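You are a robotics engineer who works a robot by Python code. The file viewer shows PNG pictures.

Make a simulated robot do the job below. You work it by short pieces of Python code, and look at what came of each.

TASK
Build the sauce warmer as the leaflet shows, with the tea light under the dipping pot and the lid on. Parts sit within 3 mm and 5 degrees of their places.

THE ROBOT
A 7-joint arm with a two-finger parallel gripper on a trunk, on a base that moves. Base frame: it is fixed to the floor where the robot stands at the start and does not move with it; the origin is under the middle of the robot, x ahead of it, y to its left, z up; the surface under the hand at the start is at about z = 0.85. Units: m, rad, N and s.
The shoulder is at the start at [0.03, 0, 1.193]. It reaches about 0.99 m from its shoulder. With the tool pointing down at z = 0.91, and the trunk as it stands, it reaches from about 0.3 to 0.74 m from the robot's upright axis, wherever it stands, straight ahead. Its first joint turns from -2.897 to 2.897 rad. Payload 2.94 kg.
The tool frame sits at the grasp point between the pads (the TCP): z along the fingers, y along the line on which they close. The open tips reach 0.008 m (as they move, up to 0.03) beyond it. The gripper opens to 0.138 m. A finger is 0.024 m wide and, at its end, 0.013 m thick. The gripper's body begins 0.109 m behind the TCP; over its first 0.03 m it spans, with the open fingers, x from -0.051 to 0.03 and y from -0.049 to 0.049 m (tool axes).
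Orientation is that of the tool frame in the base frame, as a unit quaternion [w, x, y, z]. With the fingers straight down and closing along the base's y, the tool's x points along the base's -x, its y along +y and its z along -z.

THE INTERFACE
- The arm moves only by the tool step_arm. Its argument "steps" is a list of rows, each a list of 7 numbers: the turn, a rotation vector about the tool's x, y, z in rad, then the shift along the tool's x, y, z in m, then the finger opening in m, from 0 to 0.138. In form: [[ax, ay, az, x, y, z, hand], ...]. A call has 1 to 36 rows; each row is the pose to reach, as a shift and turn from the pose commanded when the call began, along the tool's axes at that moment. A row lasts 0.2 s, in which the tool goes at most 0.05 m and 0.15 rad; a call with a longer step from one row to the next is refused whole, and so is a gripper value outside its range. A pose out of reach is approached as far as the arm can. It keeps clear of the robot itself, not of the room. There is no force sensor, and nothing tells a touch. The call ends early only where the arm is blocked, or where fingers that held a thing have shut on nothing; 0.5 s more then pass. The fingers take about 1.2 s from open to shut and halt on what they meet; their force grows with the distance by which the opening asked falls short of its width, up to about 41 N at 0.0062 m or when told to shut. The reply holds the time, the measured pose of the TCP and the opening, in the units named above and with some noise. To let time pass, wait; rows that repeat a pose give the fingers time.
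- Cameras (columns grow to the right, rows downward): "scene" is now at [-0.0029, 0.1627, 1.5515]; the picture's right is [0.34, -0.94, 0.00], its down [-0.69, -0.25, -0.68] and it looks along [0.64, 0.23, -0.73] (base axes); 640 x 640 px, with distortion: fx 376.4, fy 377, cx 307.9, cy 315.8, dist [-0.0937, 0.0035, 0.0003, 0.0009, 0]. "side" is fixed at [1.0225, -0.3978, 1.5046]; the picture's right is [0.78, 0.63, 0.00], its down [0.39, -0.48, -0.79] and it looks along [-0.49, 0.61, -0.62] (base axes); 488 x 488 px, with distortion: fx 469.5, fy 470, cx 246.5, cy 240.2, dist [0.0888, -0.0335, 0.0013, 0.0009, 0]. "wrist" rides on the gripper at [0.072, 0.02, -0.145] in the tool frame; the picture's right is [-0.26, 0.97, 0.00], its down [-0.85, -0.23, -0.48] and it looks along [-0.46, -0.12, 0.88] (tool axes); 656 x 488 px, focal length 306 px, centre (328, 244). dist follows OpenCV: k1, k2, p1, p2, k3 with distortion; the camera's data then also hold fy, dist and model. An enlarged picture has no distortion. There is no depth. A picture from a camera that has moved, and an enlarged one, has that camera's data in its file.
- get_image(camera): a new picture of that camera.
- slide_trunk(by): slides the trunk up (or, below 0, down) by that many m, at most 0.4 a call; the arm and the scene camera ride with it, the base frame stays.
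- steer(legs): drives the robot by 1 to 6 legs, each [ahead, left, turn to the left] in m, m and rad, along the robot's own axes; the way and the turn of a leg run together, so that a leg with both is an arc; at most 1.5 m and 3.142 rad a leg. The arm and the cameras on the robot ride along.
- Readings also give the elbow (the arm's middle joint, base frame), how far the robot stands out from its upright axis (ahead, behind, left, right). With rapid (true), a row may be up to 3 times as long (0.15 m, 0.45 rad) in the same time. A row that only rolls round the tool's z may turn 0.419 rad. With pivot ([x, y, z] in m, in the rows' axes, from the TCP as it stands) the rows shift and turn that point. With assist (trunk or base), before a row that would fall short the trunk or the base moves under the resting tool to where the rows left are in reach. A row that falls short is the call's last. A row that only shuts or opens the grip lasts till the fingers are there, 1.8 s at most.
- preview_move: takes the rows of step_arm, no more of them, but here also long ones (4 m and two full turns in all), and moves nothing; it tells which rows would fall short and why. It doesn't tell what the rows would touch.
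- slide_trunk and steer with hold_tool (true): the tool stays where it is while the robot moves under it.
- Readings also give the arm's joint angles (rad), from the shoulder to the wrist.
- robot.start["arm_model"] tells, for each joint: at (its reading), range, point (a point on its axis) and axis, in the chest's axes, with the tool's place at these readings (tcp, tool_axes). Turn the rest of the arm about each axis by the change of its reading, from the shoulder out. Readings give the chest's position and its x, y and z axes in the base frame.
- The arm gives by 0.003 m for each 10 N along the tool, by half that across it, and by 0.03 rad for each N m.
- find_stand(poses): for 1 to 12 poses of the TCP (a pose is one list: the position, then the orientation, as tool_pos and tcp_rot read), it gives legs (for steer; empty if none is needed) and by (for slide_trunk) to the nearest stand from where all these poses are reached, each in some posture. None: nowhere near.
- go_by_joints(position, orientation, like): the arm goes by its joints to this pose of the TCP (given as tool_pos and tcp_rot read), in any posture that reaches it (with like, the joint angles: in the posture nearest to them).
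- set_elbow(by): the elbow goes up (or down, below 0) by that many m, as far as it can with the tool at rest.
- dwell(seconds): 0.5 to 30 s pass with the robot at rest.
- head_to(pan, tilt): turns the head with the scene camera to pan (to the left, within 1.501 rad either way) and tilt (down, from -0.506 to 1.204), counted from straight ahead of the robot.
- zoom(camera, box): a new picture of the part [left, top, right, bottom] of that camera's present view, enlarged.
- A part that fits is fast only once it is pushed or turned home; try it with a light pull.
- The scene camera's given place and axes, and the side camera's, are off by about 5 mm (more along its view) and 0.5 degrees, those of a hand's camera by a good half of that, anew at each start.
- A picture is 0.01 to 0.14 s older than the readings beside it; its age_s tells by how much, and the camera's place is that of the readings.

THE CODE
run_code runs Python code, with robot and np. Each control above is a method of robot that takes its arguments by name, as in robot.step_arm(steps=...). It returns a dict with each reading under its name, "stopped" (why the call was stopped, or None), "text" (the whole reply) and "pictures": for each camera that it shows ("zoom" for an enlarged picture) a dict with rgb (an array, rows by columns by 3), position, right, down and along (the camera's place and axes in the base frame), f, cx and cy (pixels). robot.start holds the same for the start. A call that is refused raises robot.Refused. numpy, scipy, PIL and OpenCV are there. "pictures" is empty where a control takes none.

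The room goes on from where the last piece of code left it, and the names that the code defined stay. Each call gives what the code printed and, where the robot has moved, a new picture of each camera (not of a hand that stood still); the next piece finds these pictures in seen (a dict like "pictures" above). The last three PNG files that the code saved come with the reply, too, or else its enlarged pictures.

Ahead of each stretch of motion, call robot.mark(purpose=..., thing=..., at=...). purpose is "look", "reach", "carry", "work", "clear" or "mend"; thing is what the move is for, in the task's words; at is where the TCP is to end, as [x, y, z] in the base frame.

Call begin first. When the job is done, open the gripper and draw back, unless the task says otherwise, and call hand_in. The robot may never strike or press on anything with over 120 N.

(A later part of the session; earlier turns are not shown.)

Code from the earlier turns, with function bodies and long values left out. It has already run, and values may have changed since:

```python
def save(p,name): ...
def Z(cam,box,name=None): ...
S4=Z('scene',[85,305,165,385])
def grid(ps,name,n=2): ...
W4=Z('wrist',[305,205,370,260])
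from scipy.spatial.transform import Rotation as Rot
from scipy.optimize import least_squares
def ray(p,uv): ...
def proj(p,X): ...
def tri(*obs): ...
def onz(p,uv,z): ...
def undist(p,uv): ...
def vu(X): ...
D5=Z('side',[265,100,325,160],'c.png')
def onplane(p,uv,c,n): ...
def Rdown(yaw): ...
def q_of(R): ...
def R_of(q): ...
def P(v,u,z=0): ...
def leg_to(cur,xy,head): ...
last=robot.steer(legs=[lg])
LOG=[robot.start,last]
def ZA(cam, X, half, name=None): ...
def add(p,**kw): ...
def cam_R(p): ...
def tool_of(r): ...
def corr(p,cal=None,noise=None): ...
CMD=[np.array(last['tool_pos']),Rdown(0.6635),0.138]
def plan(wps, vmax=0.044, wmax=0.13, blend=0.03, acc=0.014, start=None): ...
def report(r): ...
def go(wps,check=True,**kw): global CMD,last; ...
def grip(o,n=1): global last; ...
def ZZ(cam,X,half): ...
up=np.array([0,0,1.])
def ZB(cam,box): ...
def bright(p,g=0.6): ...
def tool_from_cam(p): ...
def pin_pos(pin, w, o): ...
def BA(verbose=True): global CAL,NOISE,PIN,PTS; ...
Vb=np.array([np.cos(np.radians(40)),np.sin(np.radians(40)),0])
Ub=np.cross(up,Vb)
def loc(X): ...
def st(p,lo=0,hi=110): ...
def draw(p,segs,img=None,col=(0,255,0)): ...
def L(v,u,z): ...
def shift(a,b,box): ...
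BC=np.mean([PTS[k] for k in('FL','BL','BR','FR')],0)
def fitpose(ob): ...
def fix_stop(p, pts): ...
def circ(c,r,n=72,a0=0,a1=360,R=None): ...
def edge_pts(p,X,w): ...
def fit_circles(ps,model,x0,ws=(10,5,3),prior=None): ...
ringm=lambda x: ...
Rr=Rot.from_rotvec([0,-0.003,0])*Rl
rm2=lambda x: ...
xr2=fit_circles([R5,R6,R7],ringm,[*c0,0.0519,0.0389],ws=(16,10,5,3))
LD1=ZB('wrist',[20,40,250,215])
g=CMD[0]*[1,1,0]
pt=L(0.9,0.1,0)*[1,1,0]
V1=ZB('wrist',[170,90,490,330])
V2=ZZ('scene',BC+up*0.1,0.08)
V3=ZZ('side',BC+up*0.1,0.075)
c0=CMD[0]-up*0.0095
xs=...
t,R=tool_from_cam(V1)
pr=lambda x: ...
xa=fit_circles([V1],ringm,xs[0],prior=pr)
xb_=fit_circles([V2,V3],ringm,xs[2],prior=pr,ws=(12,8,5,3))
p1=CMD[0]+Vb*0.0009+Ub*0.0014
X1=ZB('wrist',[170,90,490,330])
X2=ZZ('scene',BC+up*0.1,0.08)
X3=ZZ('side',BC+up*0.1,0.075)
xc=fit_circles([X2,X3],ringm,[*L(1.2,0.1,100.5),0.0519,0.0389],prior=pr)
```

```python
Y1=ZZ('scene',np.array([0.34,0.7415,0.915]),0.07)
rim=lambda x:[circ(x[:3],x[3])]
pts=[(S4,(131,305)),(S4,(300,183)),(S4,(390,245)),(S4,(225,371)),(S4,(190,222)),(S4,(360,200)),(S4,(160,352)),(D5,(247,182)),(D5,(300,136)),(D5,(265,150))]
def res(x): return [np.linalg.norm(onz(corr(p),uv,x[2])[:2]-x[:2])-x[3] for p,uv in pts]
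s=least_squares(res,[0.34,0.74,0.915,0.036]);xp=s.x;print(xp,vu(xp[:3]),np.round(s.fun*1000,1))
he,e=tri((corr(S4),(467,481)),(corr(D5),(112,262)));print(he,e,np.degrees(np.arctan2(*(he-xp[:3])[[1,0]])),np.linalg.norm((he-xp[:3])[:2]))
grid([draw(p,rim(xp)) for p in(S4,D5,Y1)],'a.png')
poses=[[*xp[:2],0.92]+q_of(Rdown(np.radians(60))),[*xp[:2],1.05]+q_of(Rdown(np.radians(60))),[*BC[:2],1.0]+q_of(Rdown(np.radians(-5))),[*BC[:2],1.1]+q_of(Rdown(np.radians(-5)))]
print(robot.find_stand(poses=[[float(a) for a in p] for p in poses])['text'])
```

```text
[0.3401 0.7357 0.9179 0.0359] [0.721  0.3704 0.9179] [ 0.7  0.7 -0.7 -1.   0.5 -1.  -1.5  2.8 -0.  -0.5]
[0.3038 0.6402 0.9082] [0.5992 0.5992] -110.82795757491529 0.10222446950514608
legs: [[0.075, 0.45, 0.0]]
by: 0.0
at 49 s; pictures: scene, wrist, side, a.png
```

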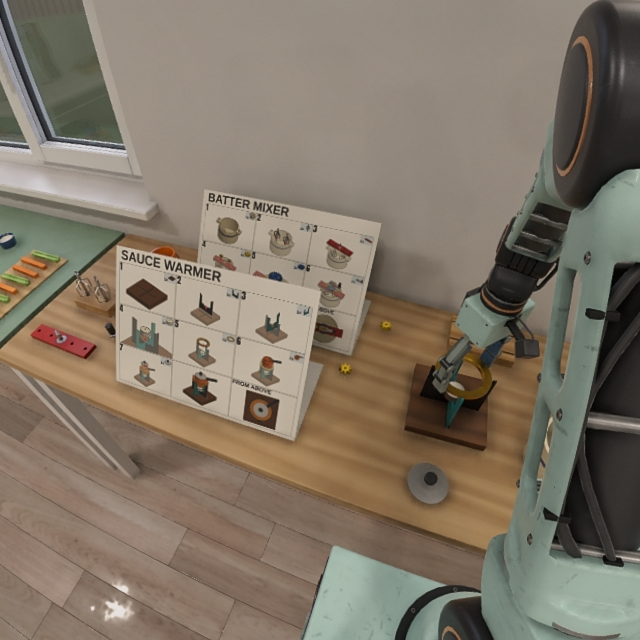

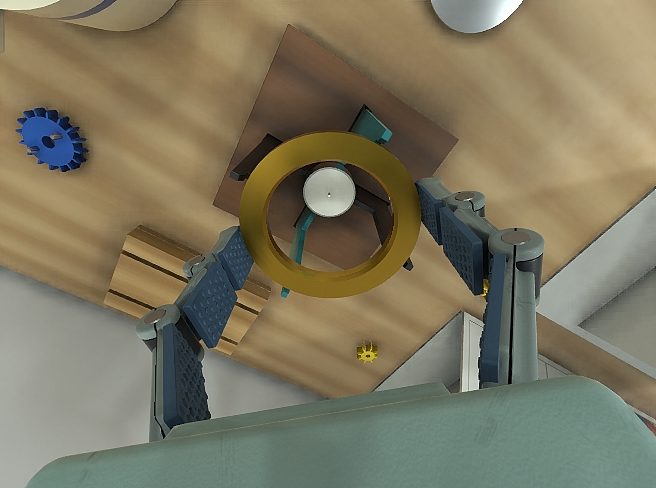

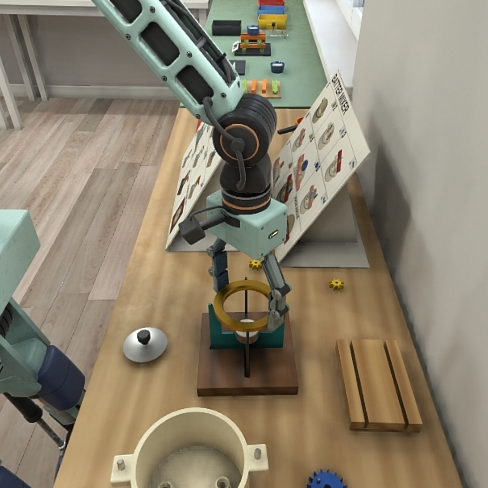

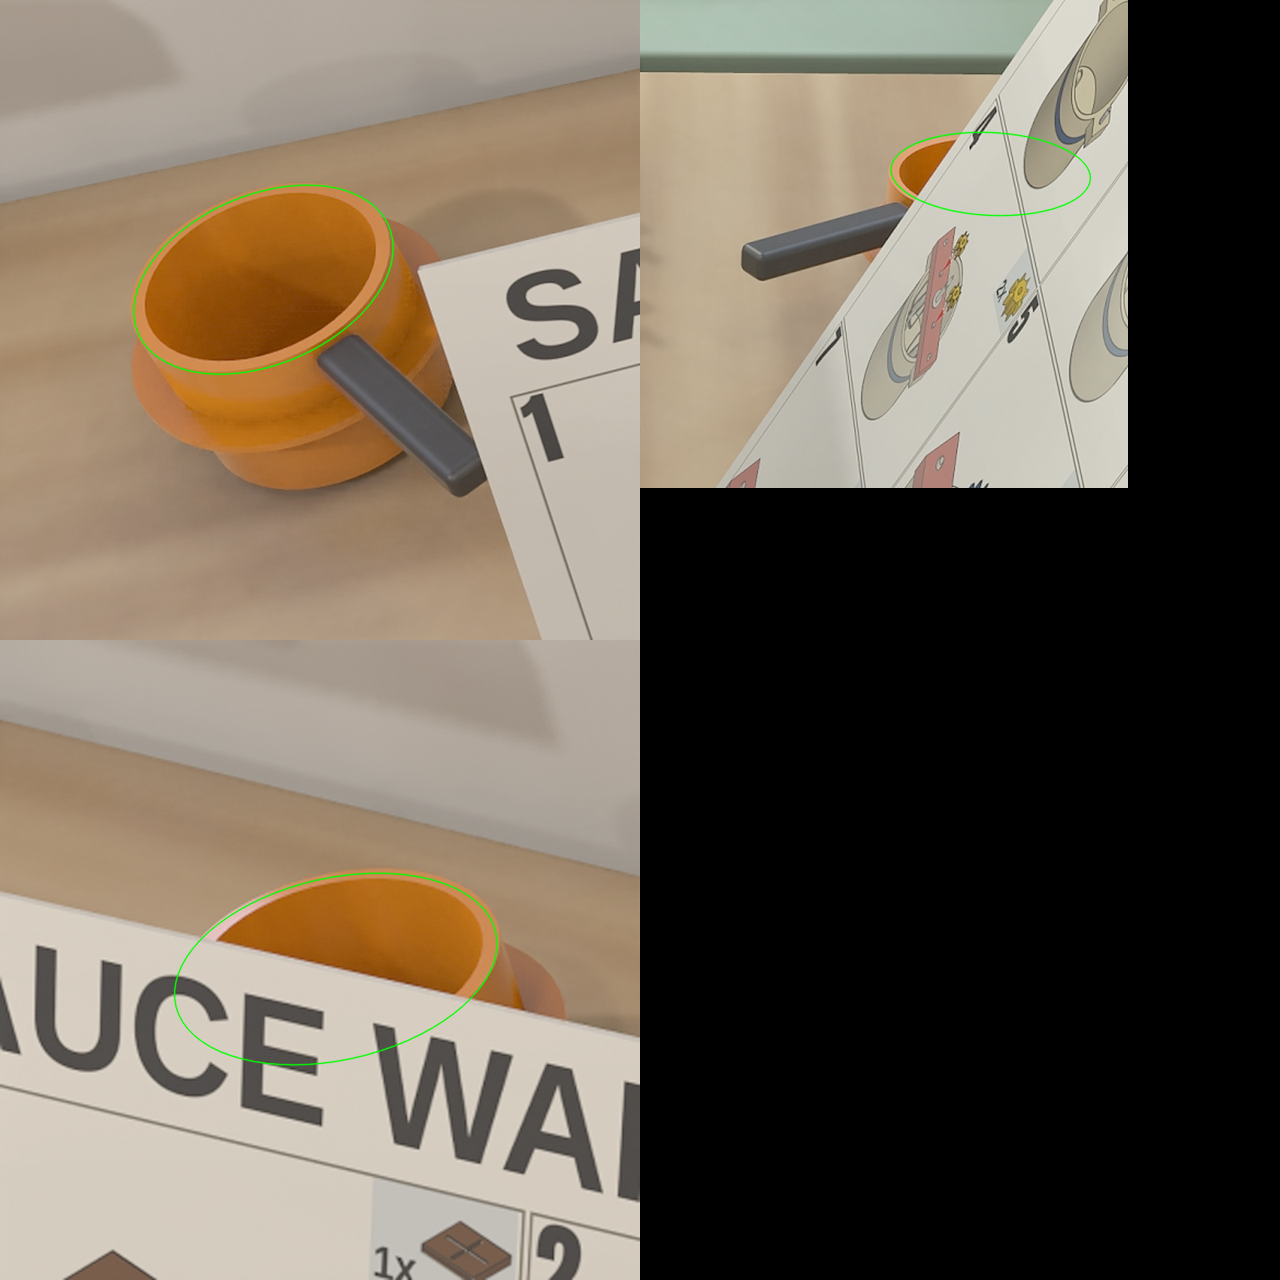

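```python
c=CMD[0]*[1,1,0];TILT=Rot.from_rotvec([-0.002,-0.003,0]);Rp=TILT*Rdown(np.radians(69))
robot.mark(purpose='clear',thing='ring',at=(P(0.53,-0.37,1.2)).tolist())
go([(CMD[0]+up*0.001,Rr,0.12)])
go([(c+up*1.06,Rr,0.12,0.035),(P(0.53,-0.37,1.2),Rp,0.1)])
X4=ZZ('scene',BC+up*0.08,0.085);X5=ZZ('side',BC+up*0.08,0.08);X6=ZZ('wrist',BC+up*0.1,0.075)
xring=fit_circles([X5,X6],ringm,xc,prior=pr);print(loc(xring[:3]))
grid([bright(p) for p in (X6,X4,X5)],'a.png')
assert abs(loc(xring[:3])[2]-101.3)<2.5 and last['tool_pos'][2]>1.19
robot.mark(purpose='reach',thing='dipping pot',at=(P(0.56,0.14,1.2)).tolist())
pre=last;last=robot.steer(legs=[[0.03,0.51,0]]);LOG.append(last);print(last['text'])
```

```text
2 rows
t 50.0 stopped None pos [0.7002 0.0001 0.9848] err mm [ 0.9 -2.5 -0.2] rot err mrad [2.4 3.7 1. ] open 0.1197 q [-0.415, 0.471, -0.431, 2.016, 0.297, 0.709, -1.023] trunk [-0.413, 0.04]
9 rows
t 52.2 stopped None pos [0.6473 0.033  1.1989] err mm [ 1.9 -1.7 -1.1] rot err mrad [ 0.5 -5.3 -3.3] open 0.0997 q [-0.634, 0.127, -0.478, 1.768, 0.054, 1.257, -0.396] trunk [-0.413, 0.04]
fit [0.6998 0.0007 0.9789 0.0519 0.0389] med res 0.41844265440280926 285
[  1.1  -0.3 102.8]
time_s: 57.2
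tool_pos: [0.3548, 0.4533, 1.1994]
tcp_rot: [0.002, -0.569, 0.823, -0.003]
opening: 0.0997
joint angles: [-0.632, 0.129, -0.478, 1.768, 0.056, 1.257, -0.398]
elbow: [0.1165, 0.2077, 1.5471]
trunk travel left (down, up): [-0.414, 0.04]
robot x, y, heading: [0.0568, 0.1163, 0.669]
stands out: [0.493, 0.283, 0.283, 0.283]
chest position: [0.0589, 0.116, 1.1926]
chest axes: [[0.7841, 0.6207, 0.0], [-0.6207, 0.7841, 0.0003], [0.0002, -0.0003, 1.0]]
head pan, tilt: [0.346, 0.822]
at 57 s; pictures: scene, wrist, side, a.png
```

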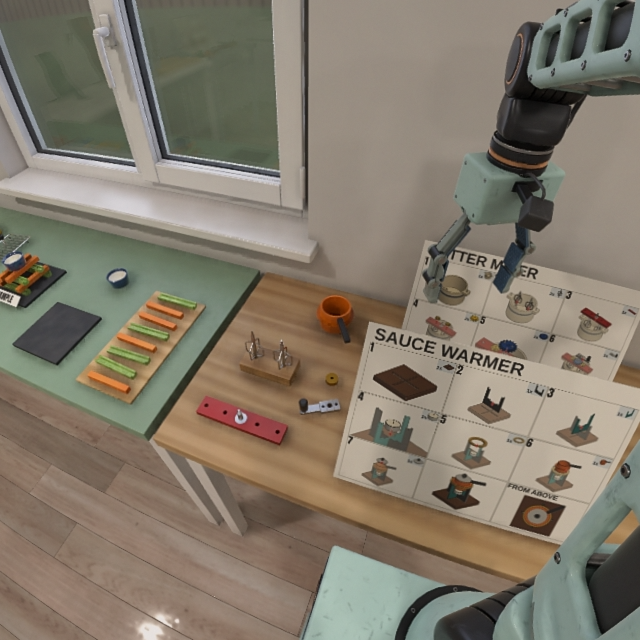

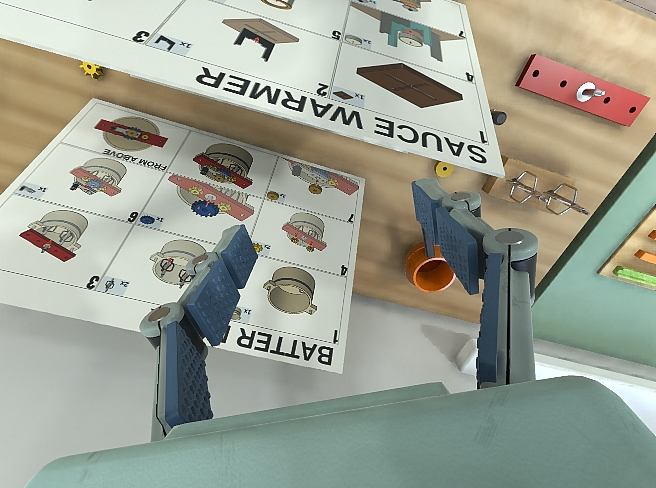

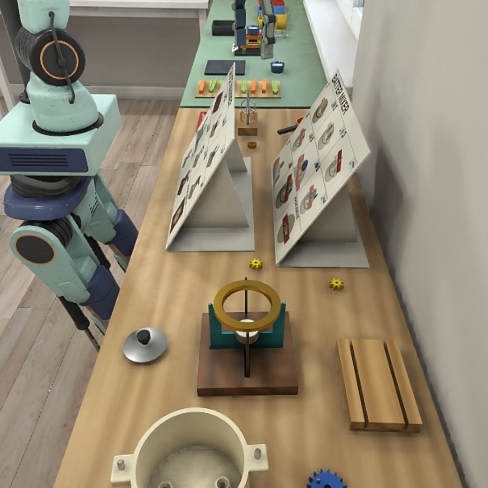

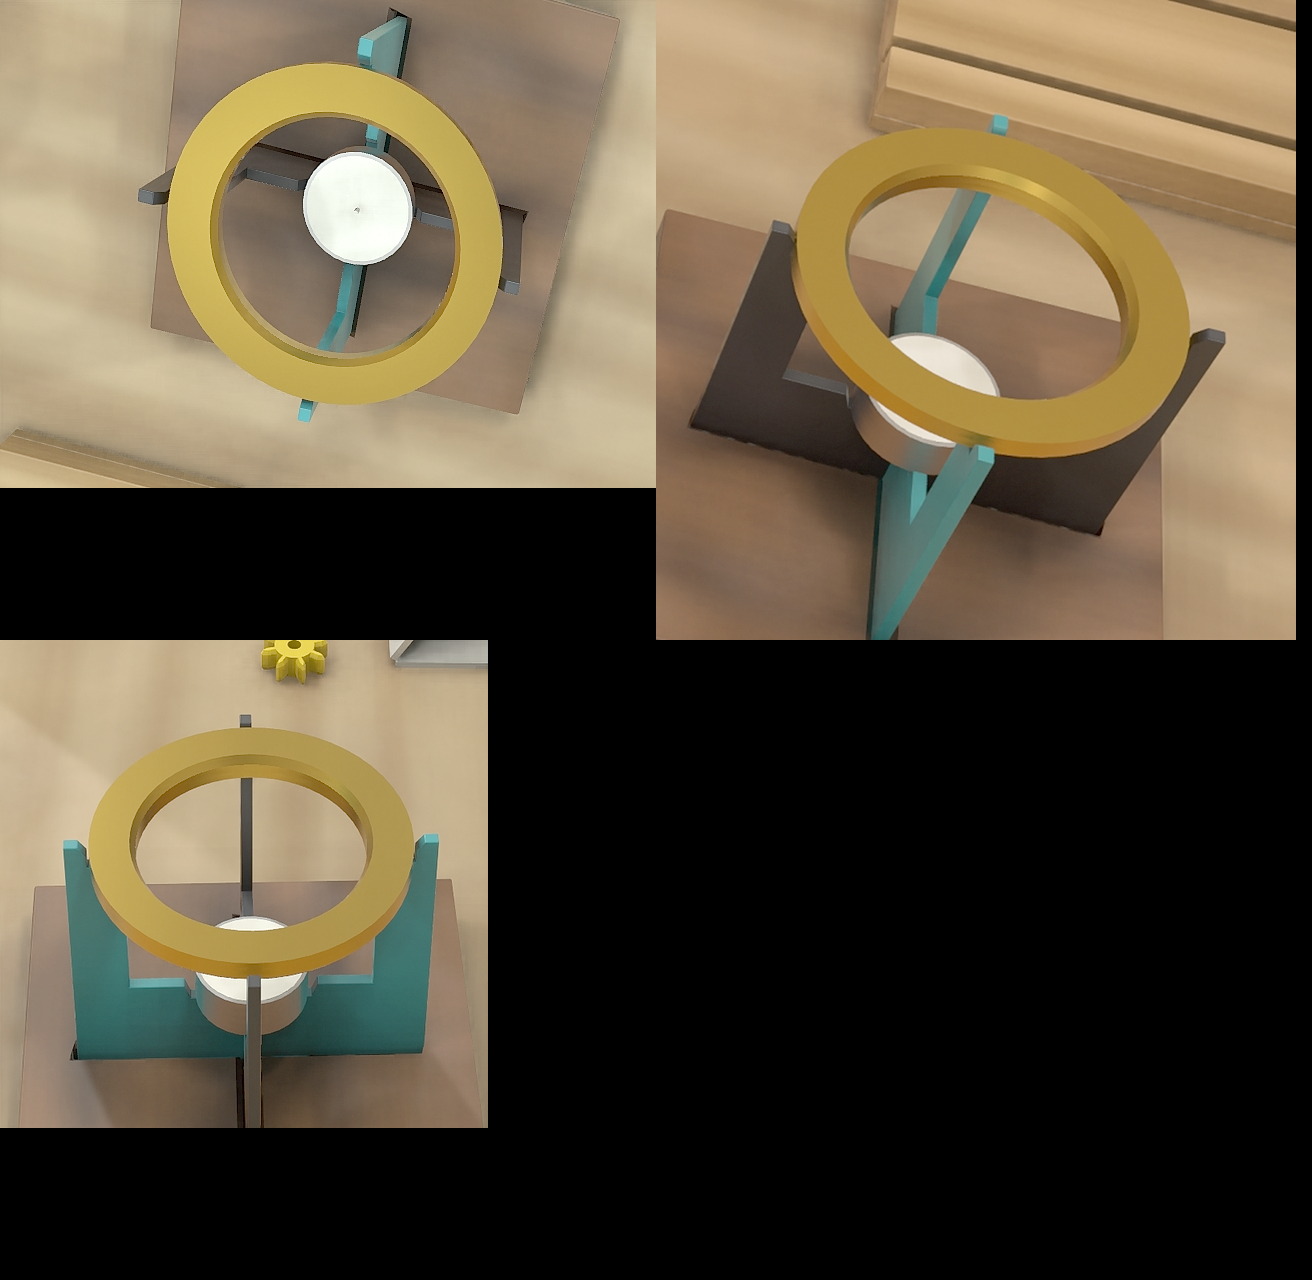

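```python
Y2=ZZ('scene',xp[:3]+[-0.01,-0.02,-0.02],0.085);Y3=ZZ('wrist',xp[:3]+[-0.01,-0.02,-0.02],0.075)
xp2=fit_circles([S4,Y2,Y3,Y1],lambda x:[circ(x[:3],x[3]),circ(x[:3],x[4])],[*xp[:3],0.0359,0.0325],ws=(6,4,3))
pm=lambda c:[circ(c,xp2[3]),circ(c-up*0.025,0.044),circ(c*[1,1,0]+up*0.856,xp2[3])]
grid([draw(p,pm(xp2[:3])) for p in(Y2,Y3,S4)],'a.png')
t,R=tool_from_cam(Y3);print(t,last['tool_pos'],(R*Rp.inv()).as_rotvec(),(tool_of(last)[1]*Rp.inv()).as_rotvec())
```

```text
fit [0.341  0.7381 0.917  0.0361 0.0322] med res 0.5342406498494515 391
[0.3541 0.4551 1.2   ] [0.3548, 0.4533, 1.1994] [-0.0001 -0.0044  0.004 ] [-0.0007 -0.0037  0.0056]
at 57 s; pictures: a.png
```

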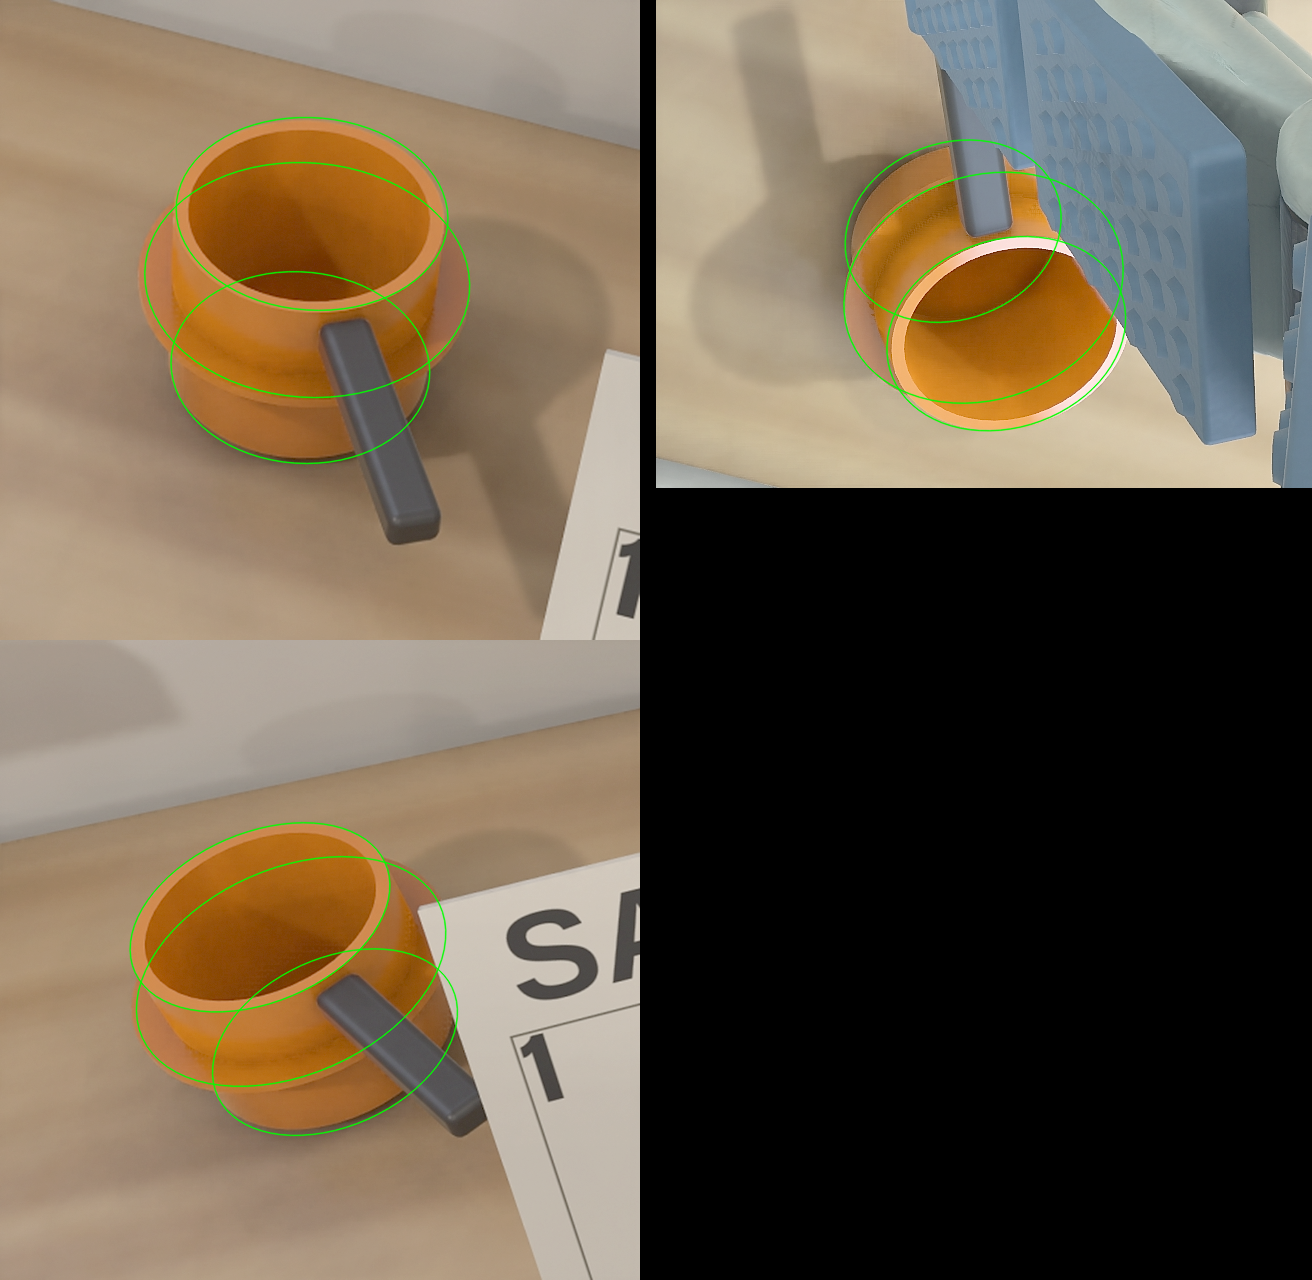

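```python
CMD=[np.array([0.3543,0.4545,1.1998]),Rot.from_rotvec([-0.0003,-0.004,0.0045])*Rp,0.1]
PT=xp2[:3]*[1,1,0]
he,e=tri((corr(S4),(467,481)),(corr(D5),(112,262)),(corr(Y2),(414,529)));hy=np.degrees(np.arctan2(*(he-xp2[:3])[[1,0]]));print(he,e,hy)
Rp=Rdown(np.radians(hy+180))
robot.mark(purpose='reach',thing='dipping pot',at=(PT+up*0.9185).tolist())
wps=[(P(0.66,0.35,1.19),Rp,0.097),(PT+up*1.08,Rp,0.095),(PT+up*0.95,Rp,0.095,0.035)]
pv=robot.preview_move(steps=plan(wps+[(PT+up*0.915,Rp,0.095)]))['text'];print(pv)
assert pv.startswith('every row')
go(wps)
Z1=ZB('wrist',[160,40,500,300]);Z2=ZZ('scene',xp2[:3],0.09)
xq=fit_circles([Z1],lambda x:[circ(x[:3],0.0358),circ(x[:3],0.0323)],xp2[:3],ws=(10,5,3))
grid([draw(Z1,[circ(xq,0.0358)]),Z2],'a.png');t,R=tool_from_cam(Z1);print(R.inv().apply(xq-t),t-CMD[0],(R*Rp.inv()).as_rotvec())
```

```text
[0.3041 0.64   0.9086] [0.5604 0.8711 0.7012] -110.56801176255631
every row is in reach
15 rows
t 60.7 stopped None pos [0.3417 0.7371 0.9497] err mm [ 0.7 -1.  -0.3] rot err mrad [ 0.6 -4.4 -5.3] open 0.0935 q [-0.632, 1.054, -0.297, 0.995, 0.283, 1.126, -0.18] trunk [-0.414, 0.04]
fit [0.3405 0.7378 0.9166] med res 0.5046420097390694 144
[0.0009 0.0017 0.0337] [ 0.0014 -0.0001  0.0004] [-0.0004 -0.0021 -0.0021]
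at 61 s; pictures: scene, wrist, side, a.png
```

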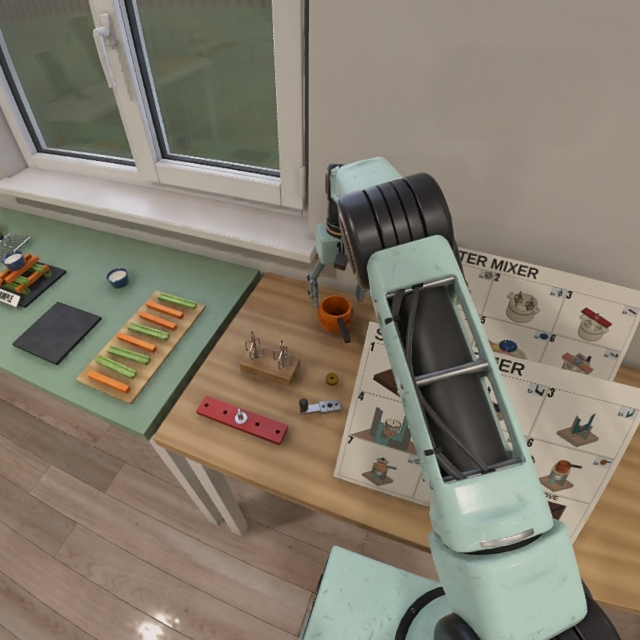

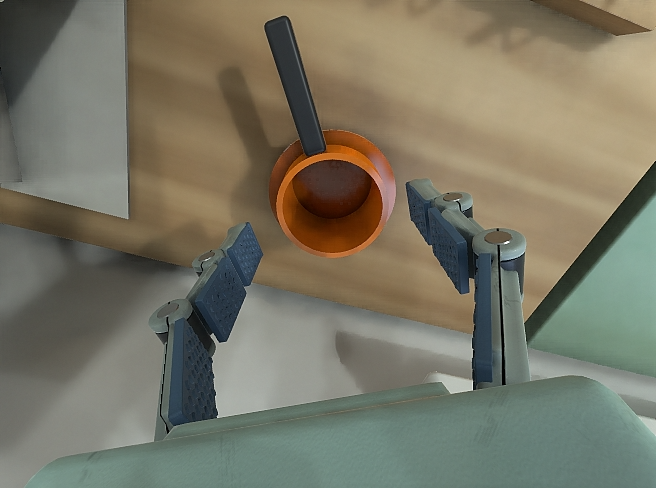

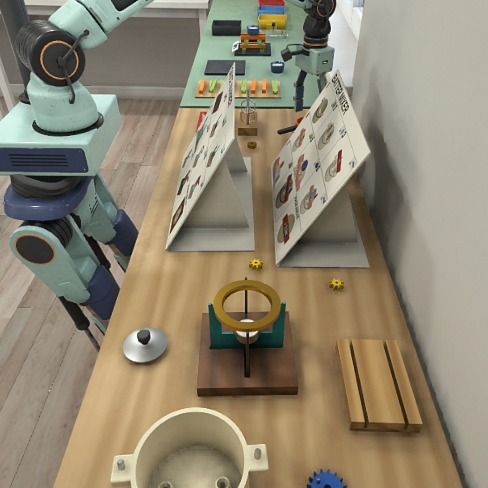

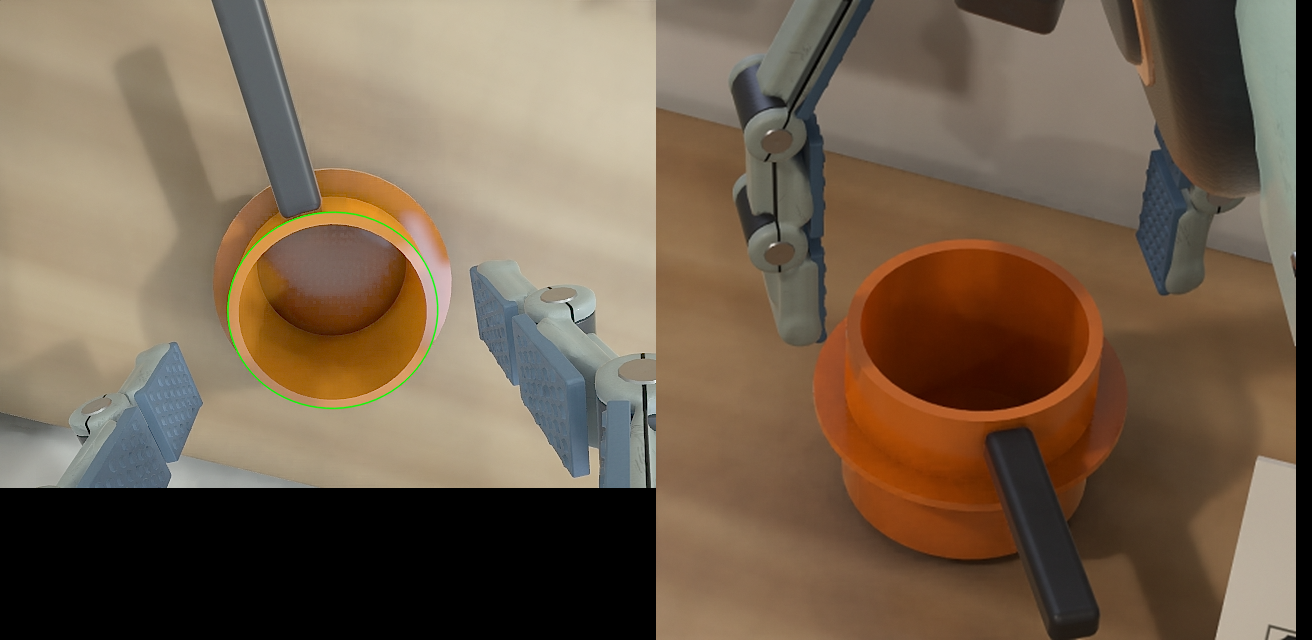

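```python
m=R.inv().apply(xq-t)
g=(CMD[0]+Rp.apply([m[0],m[1],0]))*[1,1,0]
go([(g+up*0.9185,Rp,0.088,0.02)])
grip(0.064)
Z3=ZB('wrist',[130,0,530,298]);Z4=ZZ('scene',xp2[:3],0.09)
potm=lambda x:[circ(x[:3],0.0358),circ(x[:3],0.0323)]
xq=fit_circles([Z3],potm,xp2[:3],ws=(10,5,3))
grid([draw(Z3,[circ(xq,0.0358)]),Z4],'a.png');t,R=tool_from_cam(Z3);pot_t=R.inv().apply(xq-t);print(pot_t,t-CMD[0],(R*Rp.inv()).as_rotvec())
Rq=Rdown(np.radians(-5));RC=L(1.2,0.4,0)*[1,1,0]
wps=[(g+up*0.95,Rp,0.064,0.025),(P(0.70,0.37,1.12),Rp,0.064),(P(0.61,0.33,1.235),Rdown(np.radians(62)),0.064),(P(0.55,0.0,1.24),Rdown(np.radians(35)),0.064),(P(0.52,-0.29,1.23),Rdown(np.radians(8)),0.064),(RC+up*1.14,Rq,0.064),(RC+up*1.05,Rq,0.064,0.025)]
rows=plan(wps,blend=0.04);print(len(rows),robot.preview_move(steps=rows)['text'])
```

```text
4 rows
t 61.9 stopped None pos [0.3408 0.7381 0.9183] err mm [ 1.8  0.2 -0.2] rot err mrad [ 0.6 -4.4 -5.3] open 0.0882 q [-0.63, 1.096, -0.284, 1.005, 0.286, 1.073, -0.18] trunk [-0.414, 0.04]
t 63.0 stopped None pos [0.3407 0.7382 0.9182] err mm [ 1.7  0.3 -0.3] rot err mrad [ 0.6 -4.4 -5.3] open 0.0716 q [-0.63, 1.096, -0.284, 1.005, 0.286, 1.073, -0.18] trunk [-0.414, 0.04]
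fit [0.339  0.739  0.9173] med res 0.5141373620120184 144
[ 0.0002 -0.0002  0.0022] [-0.0001  0.0013  0.0009] [-0.0007 -0.0015 -0.0041]
33 every row is in reach
at 63 s; pictures: scene, wrist, side, a.png
```

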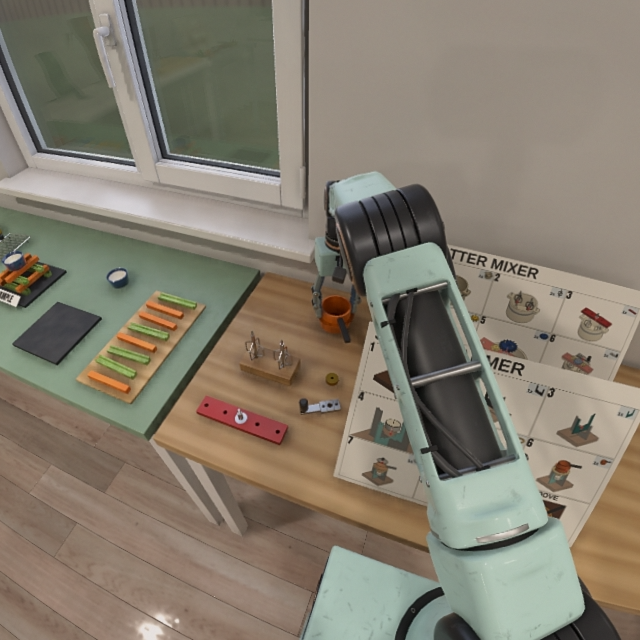

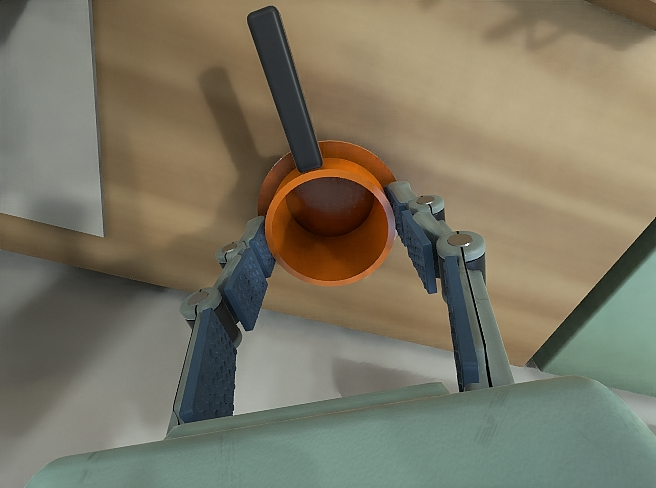

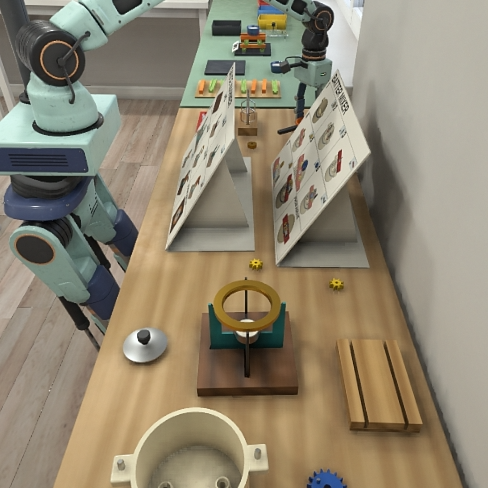

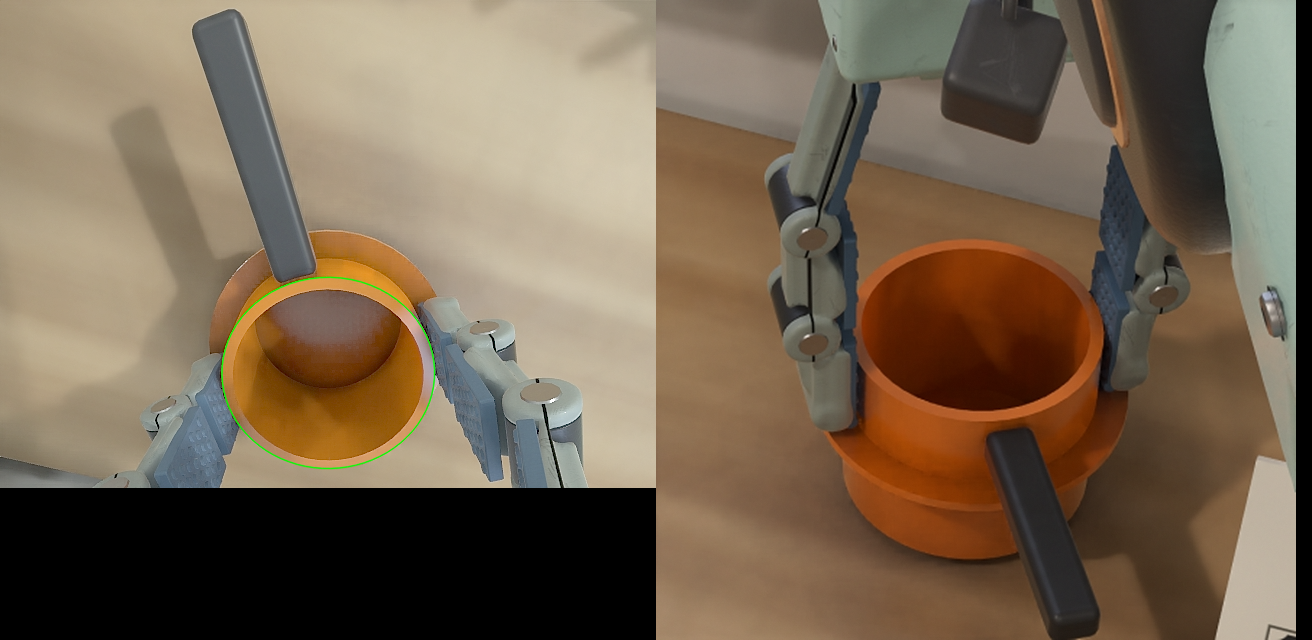

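```python
a,b=[R.inv().apply(onz(corr(Z3),uv,0.913)-t) for uv in((218,16),(294,277))];hoff=np.degrees(np.arctan2((a-pot_t)[1],(a-pot_t)[0]));print(a,b,hoff)
Rq=Rdown(np.radians(-5+hoff+0.25))
wps[-2]=(RC+up*1.14,Rq,0.064);wps[-1]=(RC+up*1.052,Rq,0.064,0.025)
robot.mark(purpose='carry',thing='dipping pot',at=(RC+up*1.009).tolist())
go(wps,blend=0.04)
AA1=ZB('wrist',[130,0,530,298]);AA2=ZZ('side',BC+up*0.125,0.085);AA3=ZB('wrist',[190,100,470,310])
grid([bright(AA1),bright(AA2),bright(AA3)],'a.png');t,R=tool_from_cam(AA1);print(t-CMD[0],(R*Rq.inv()).as_rotvec(),shift(Z3,AA1,(240,250,420,470)))
```

```text
[ 0.1041 -0.0008  0.0064] [ 0.0363 -0.0014  0.0064] -0.3536987170448239
33 rows
t 69.9 stopped None pos [0.7015 0.0008 1.0503] err mm [ 2.  -0.5 -1.7] rot err mrad [-4.   0.2  1. ] open 0.0716 q [0.522, 0.958, -0.761, 1.07, 0.618, 1.325, -0.438] trunk [-0.414, 0.04]
[-0.0005 -0.0003 -0.0008] [-0.004  -0.0001  0.0033] [-0.1936  0.015   0.8161]
at 70 s; pictures: scene, wrist, side, a.png
```

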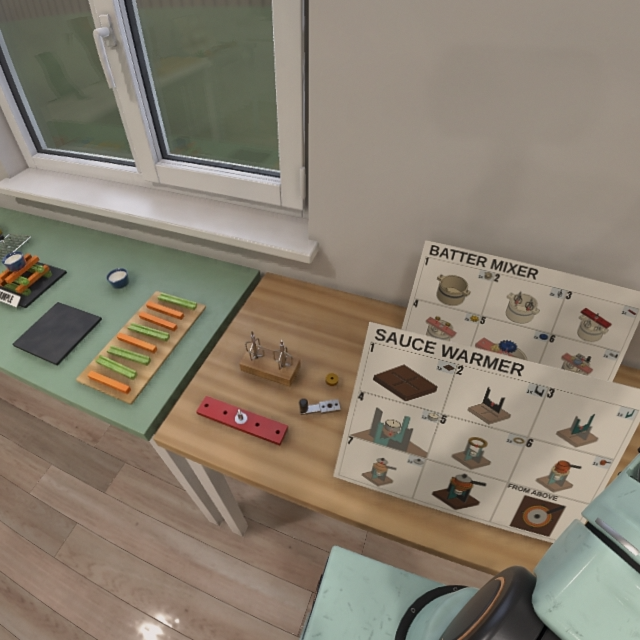

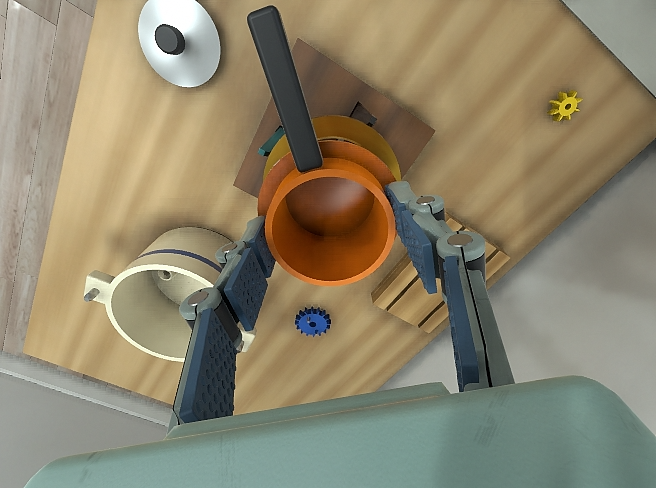

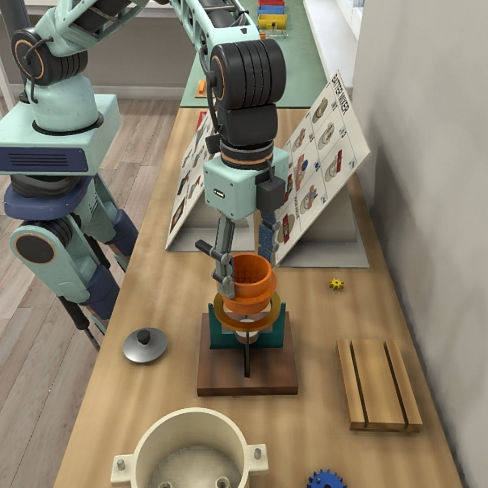

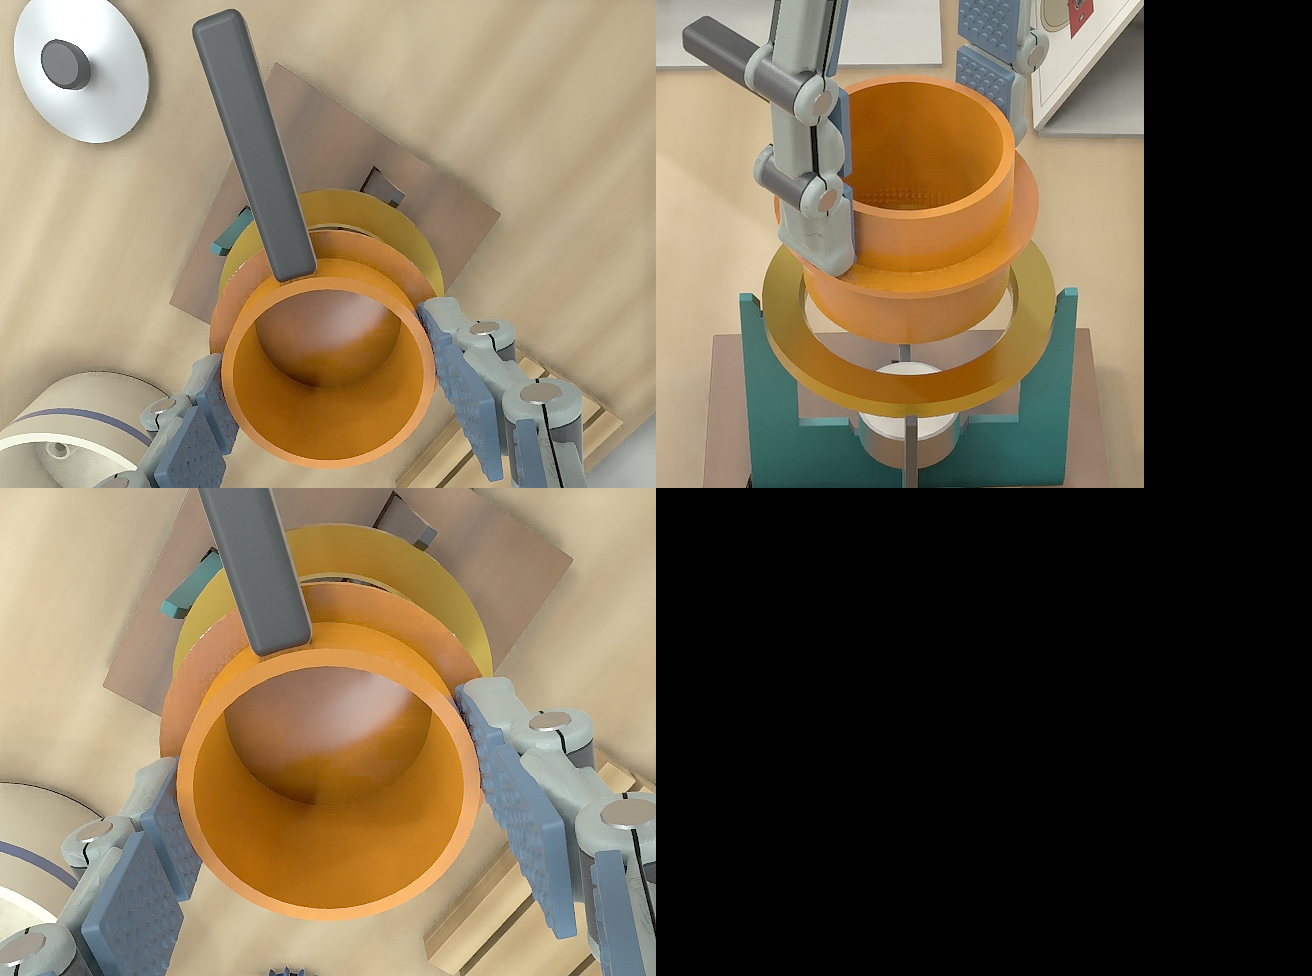

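```python
fix_stop(AA1,[(PTS['FL'],(276,62)),(PTS['BL'],(501,214)),(PTS['FR'],(169,303))])
xq=fit_circles([AA3],potm,t+R.apply(pot_t),ws=(6,3));print('pot wrist',loc(xq))
xq2=fit_circles([AA3,AA2],potm,xq,ws=(8,5,3));print('pot both',loc(xq2))
xq3=fit_circles([AA2],potm,xq2,ws=(5,3),prior=lambda x:[(x[2]-xq2[2])*1e6]);print('pot side',loc(xq3))
rm3=lambda x:[circ(np.r_[x[:2],BC[2]+0.1015],0.0519),circ(np.r_[x[:2],BC[2]+0.1015],0.0389)]
for p in (AA3,AA2): print('ring',loc(np.r_[fit_circles([p],rm3,RC[:2],ws=(5,3)),0]))
xf=fit_circles([AA3,AA2],lambda x:[circ(x[:3],x[3])],[*(xq2-up*0.026),0.045],ws=(6,3));print('flange',loc(xf[:3]),xf[3])
grid([draw(p,potm(xq2)+rm3(RC[:2])+[circ(xf[:3],xf[3]),circ(xq2-up*0.06,0.0358)]) for p in(AA3,AA2)],'a.png')
```

```text
('wrist', 34) [ 0.16 -0.52 -0.08 -0.26 -0.06  0.12] [-0.6 -0.  -0.3  0.1  0.6  0.2]
fit [0.699  0.0003 1.0492] med res 0.7349426608807594 143
pot wrist [  0.2  -0.  173. ]
fit [0.6993 0.0003 1.0488] med res 0.7076929387150306 270
pot both [  0.4  -0.2 172.6]
fit [0.6995 0.0005 1.0488] med res 0.4339720833277578 130
pot side [  0.6  -0.3 172.6]
fit [0.6986 0.0018] med res 0.561183013725949 74
ring [   0.8    1.4 -876.2]
fit [0.6991 0.0019] med res 0.254067386426691 107
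ring [   1.3    1.1 -876.2]
fit [0.699  0.0005 1.0247 0.0452] med res 0.43340238228530004 78
flange [  0.3   0.1 148.5] 0.04515730417320576
at 70 s; pictures: a.png
```

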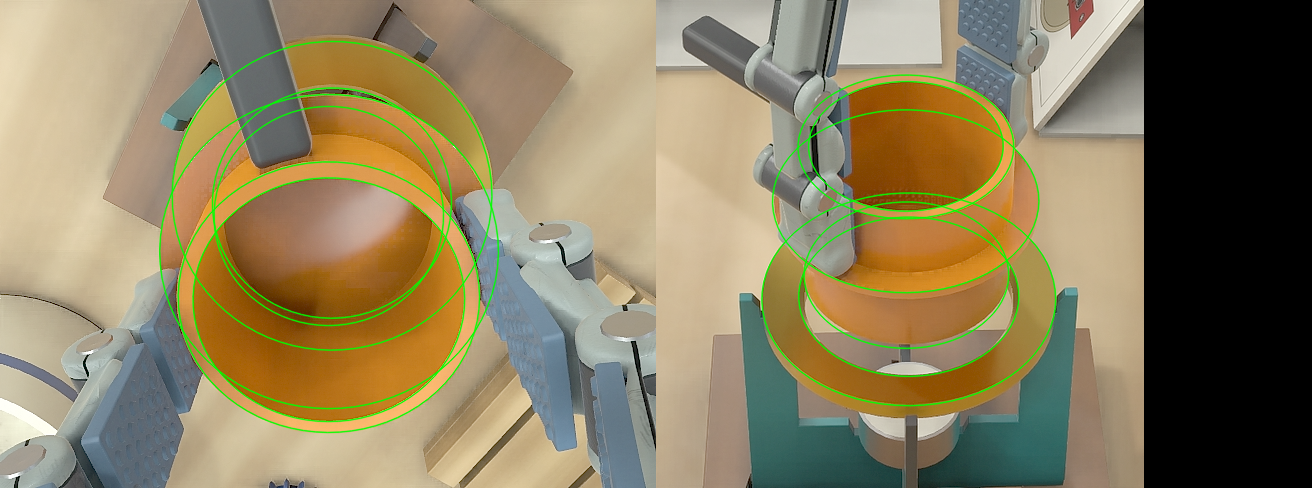

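```python
LD2=ZB('wrist',[110,0,250,104])
p1=CMD[0]+Vb*0.0007+Ub*0.0011
Rq2=Rot.from_rotvec([0.003,0,0])*Rq
go([(p1-up*0.007,Rq2,0.064,0.008),(p1-up*0.0452,Rq2,0.064,0.008)],blend=0.003)
AB1=ZB('wrist',[130,0,530,298]);AB2=ZZ('side',BC+up*0.09,0.09)
t,R=tool_from_cam(AB1);print(t-CMD[0],(R*Rq.inv()).as_rotvec(),shift(Z3,AB1,(240,250,420,470)))
xq2=fit_circles([AB1,AB2],potm,t+R.apply(pot_t),ws=(8,5,3));print('pot both',loc(xq2))
LID=np.array([0.553,-0.095,0.865]);LD3=ZZ('side',LID+up*0.008,0.05)
grid([bright(AB1),bright(AB2)],'a.png');grid([LD1,LD2,LD3,W4],'b.png')
```

```text
7 rows
t 71.6 stopped None pos [0.6995 0.0008 1.0067] err mm [ 0.2 -1.8 -0.1] rot err mrad [ 0.9 -2.2  1. ] open 0.0716 q [0.511, 1.005, -0.757, 1.121, 0.665, 1.244, -0.468] trunk [-0.414, 0.04]
[-0.0015 -0.0009 -0.0004] [ 0.0034 -0.002   0.0014] [-0.1922  0.0274  0.8197]
fit [0.6978 0.0017 1.0041] med res 0.676342645397356 251
pot both [  0.1   1.8 128. ]
at 72 s; pictures: scene, wrist, side, a.png, b.png
```

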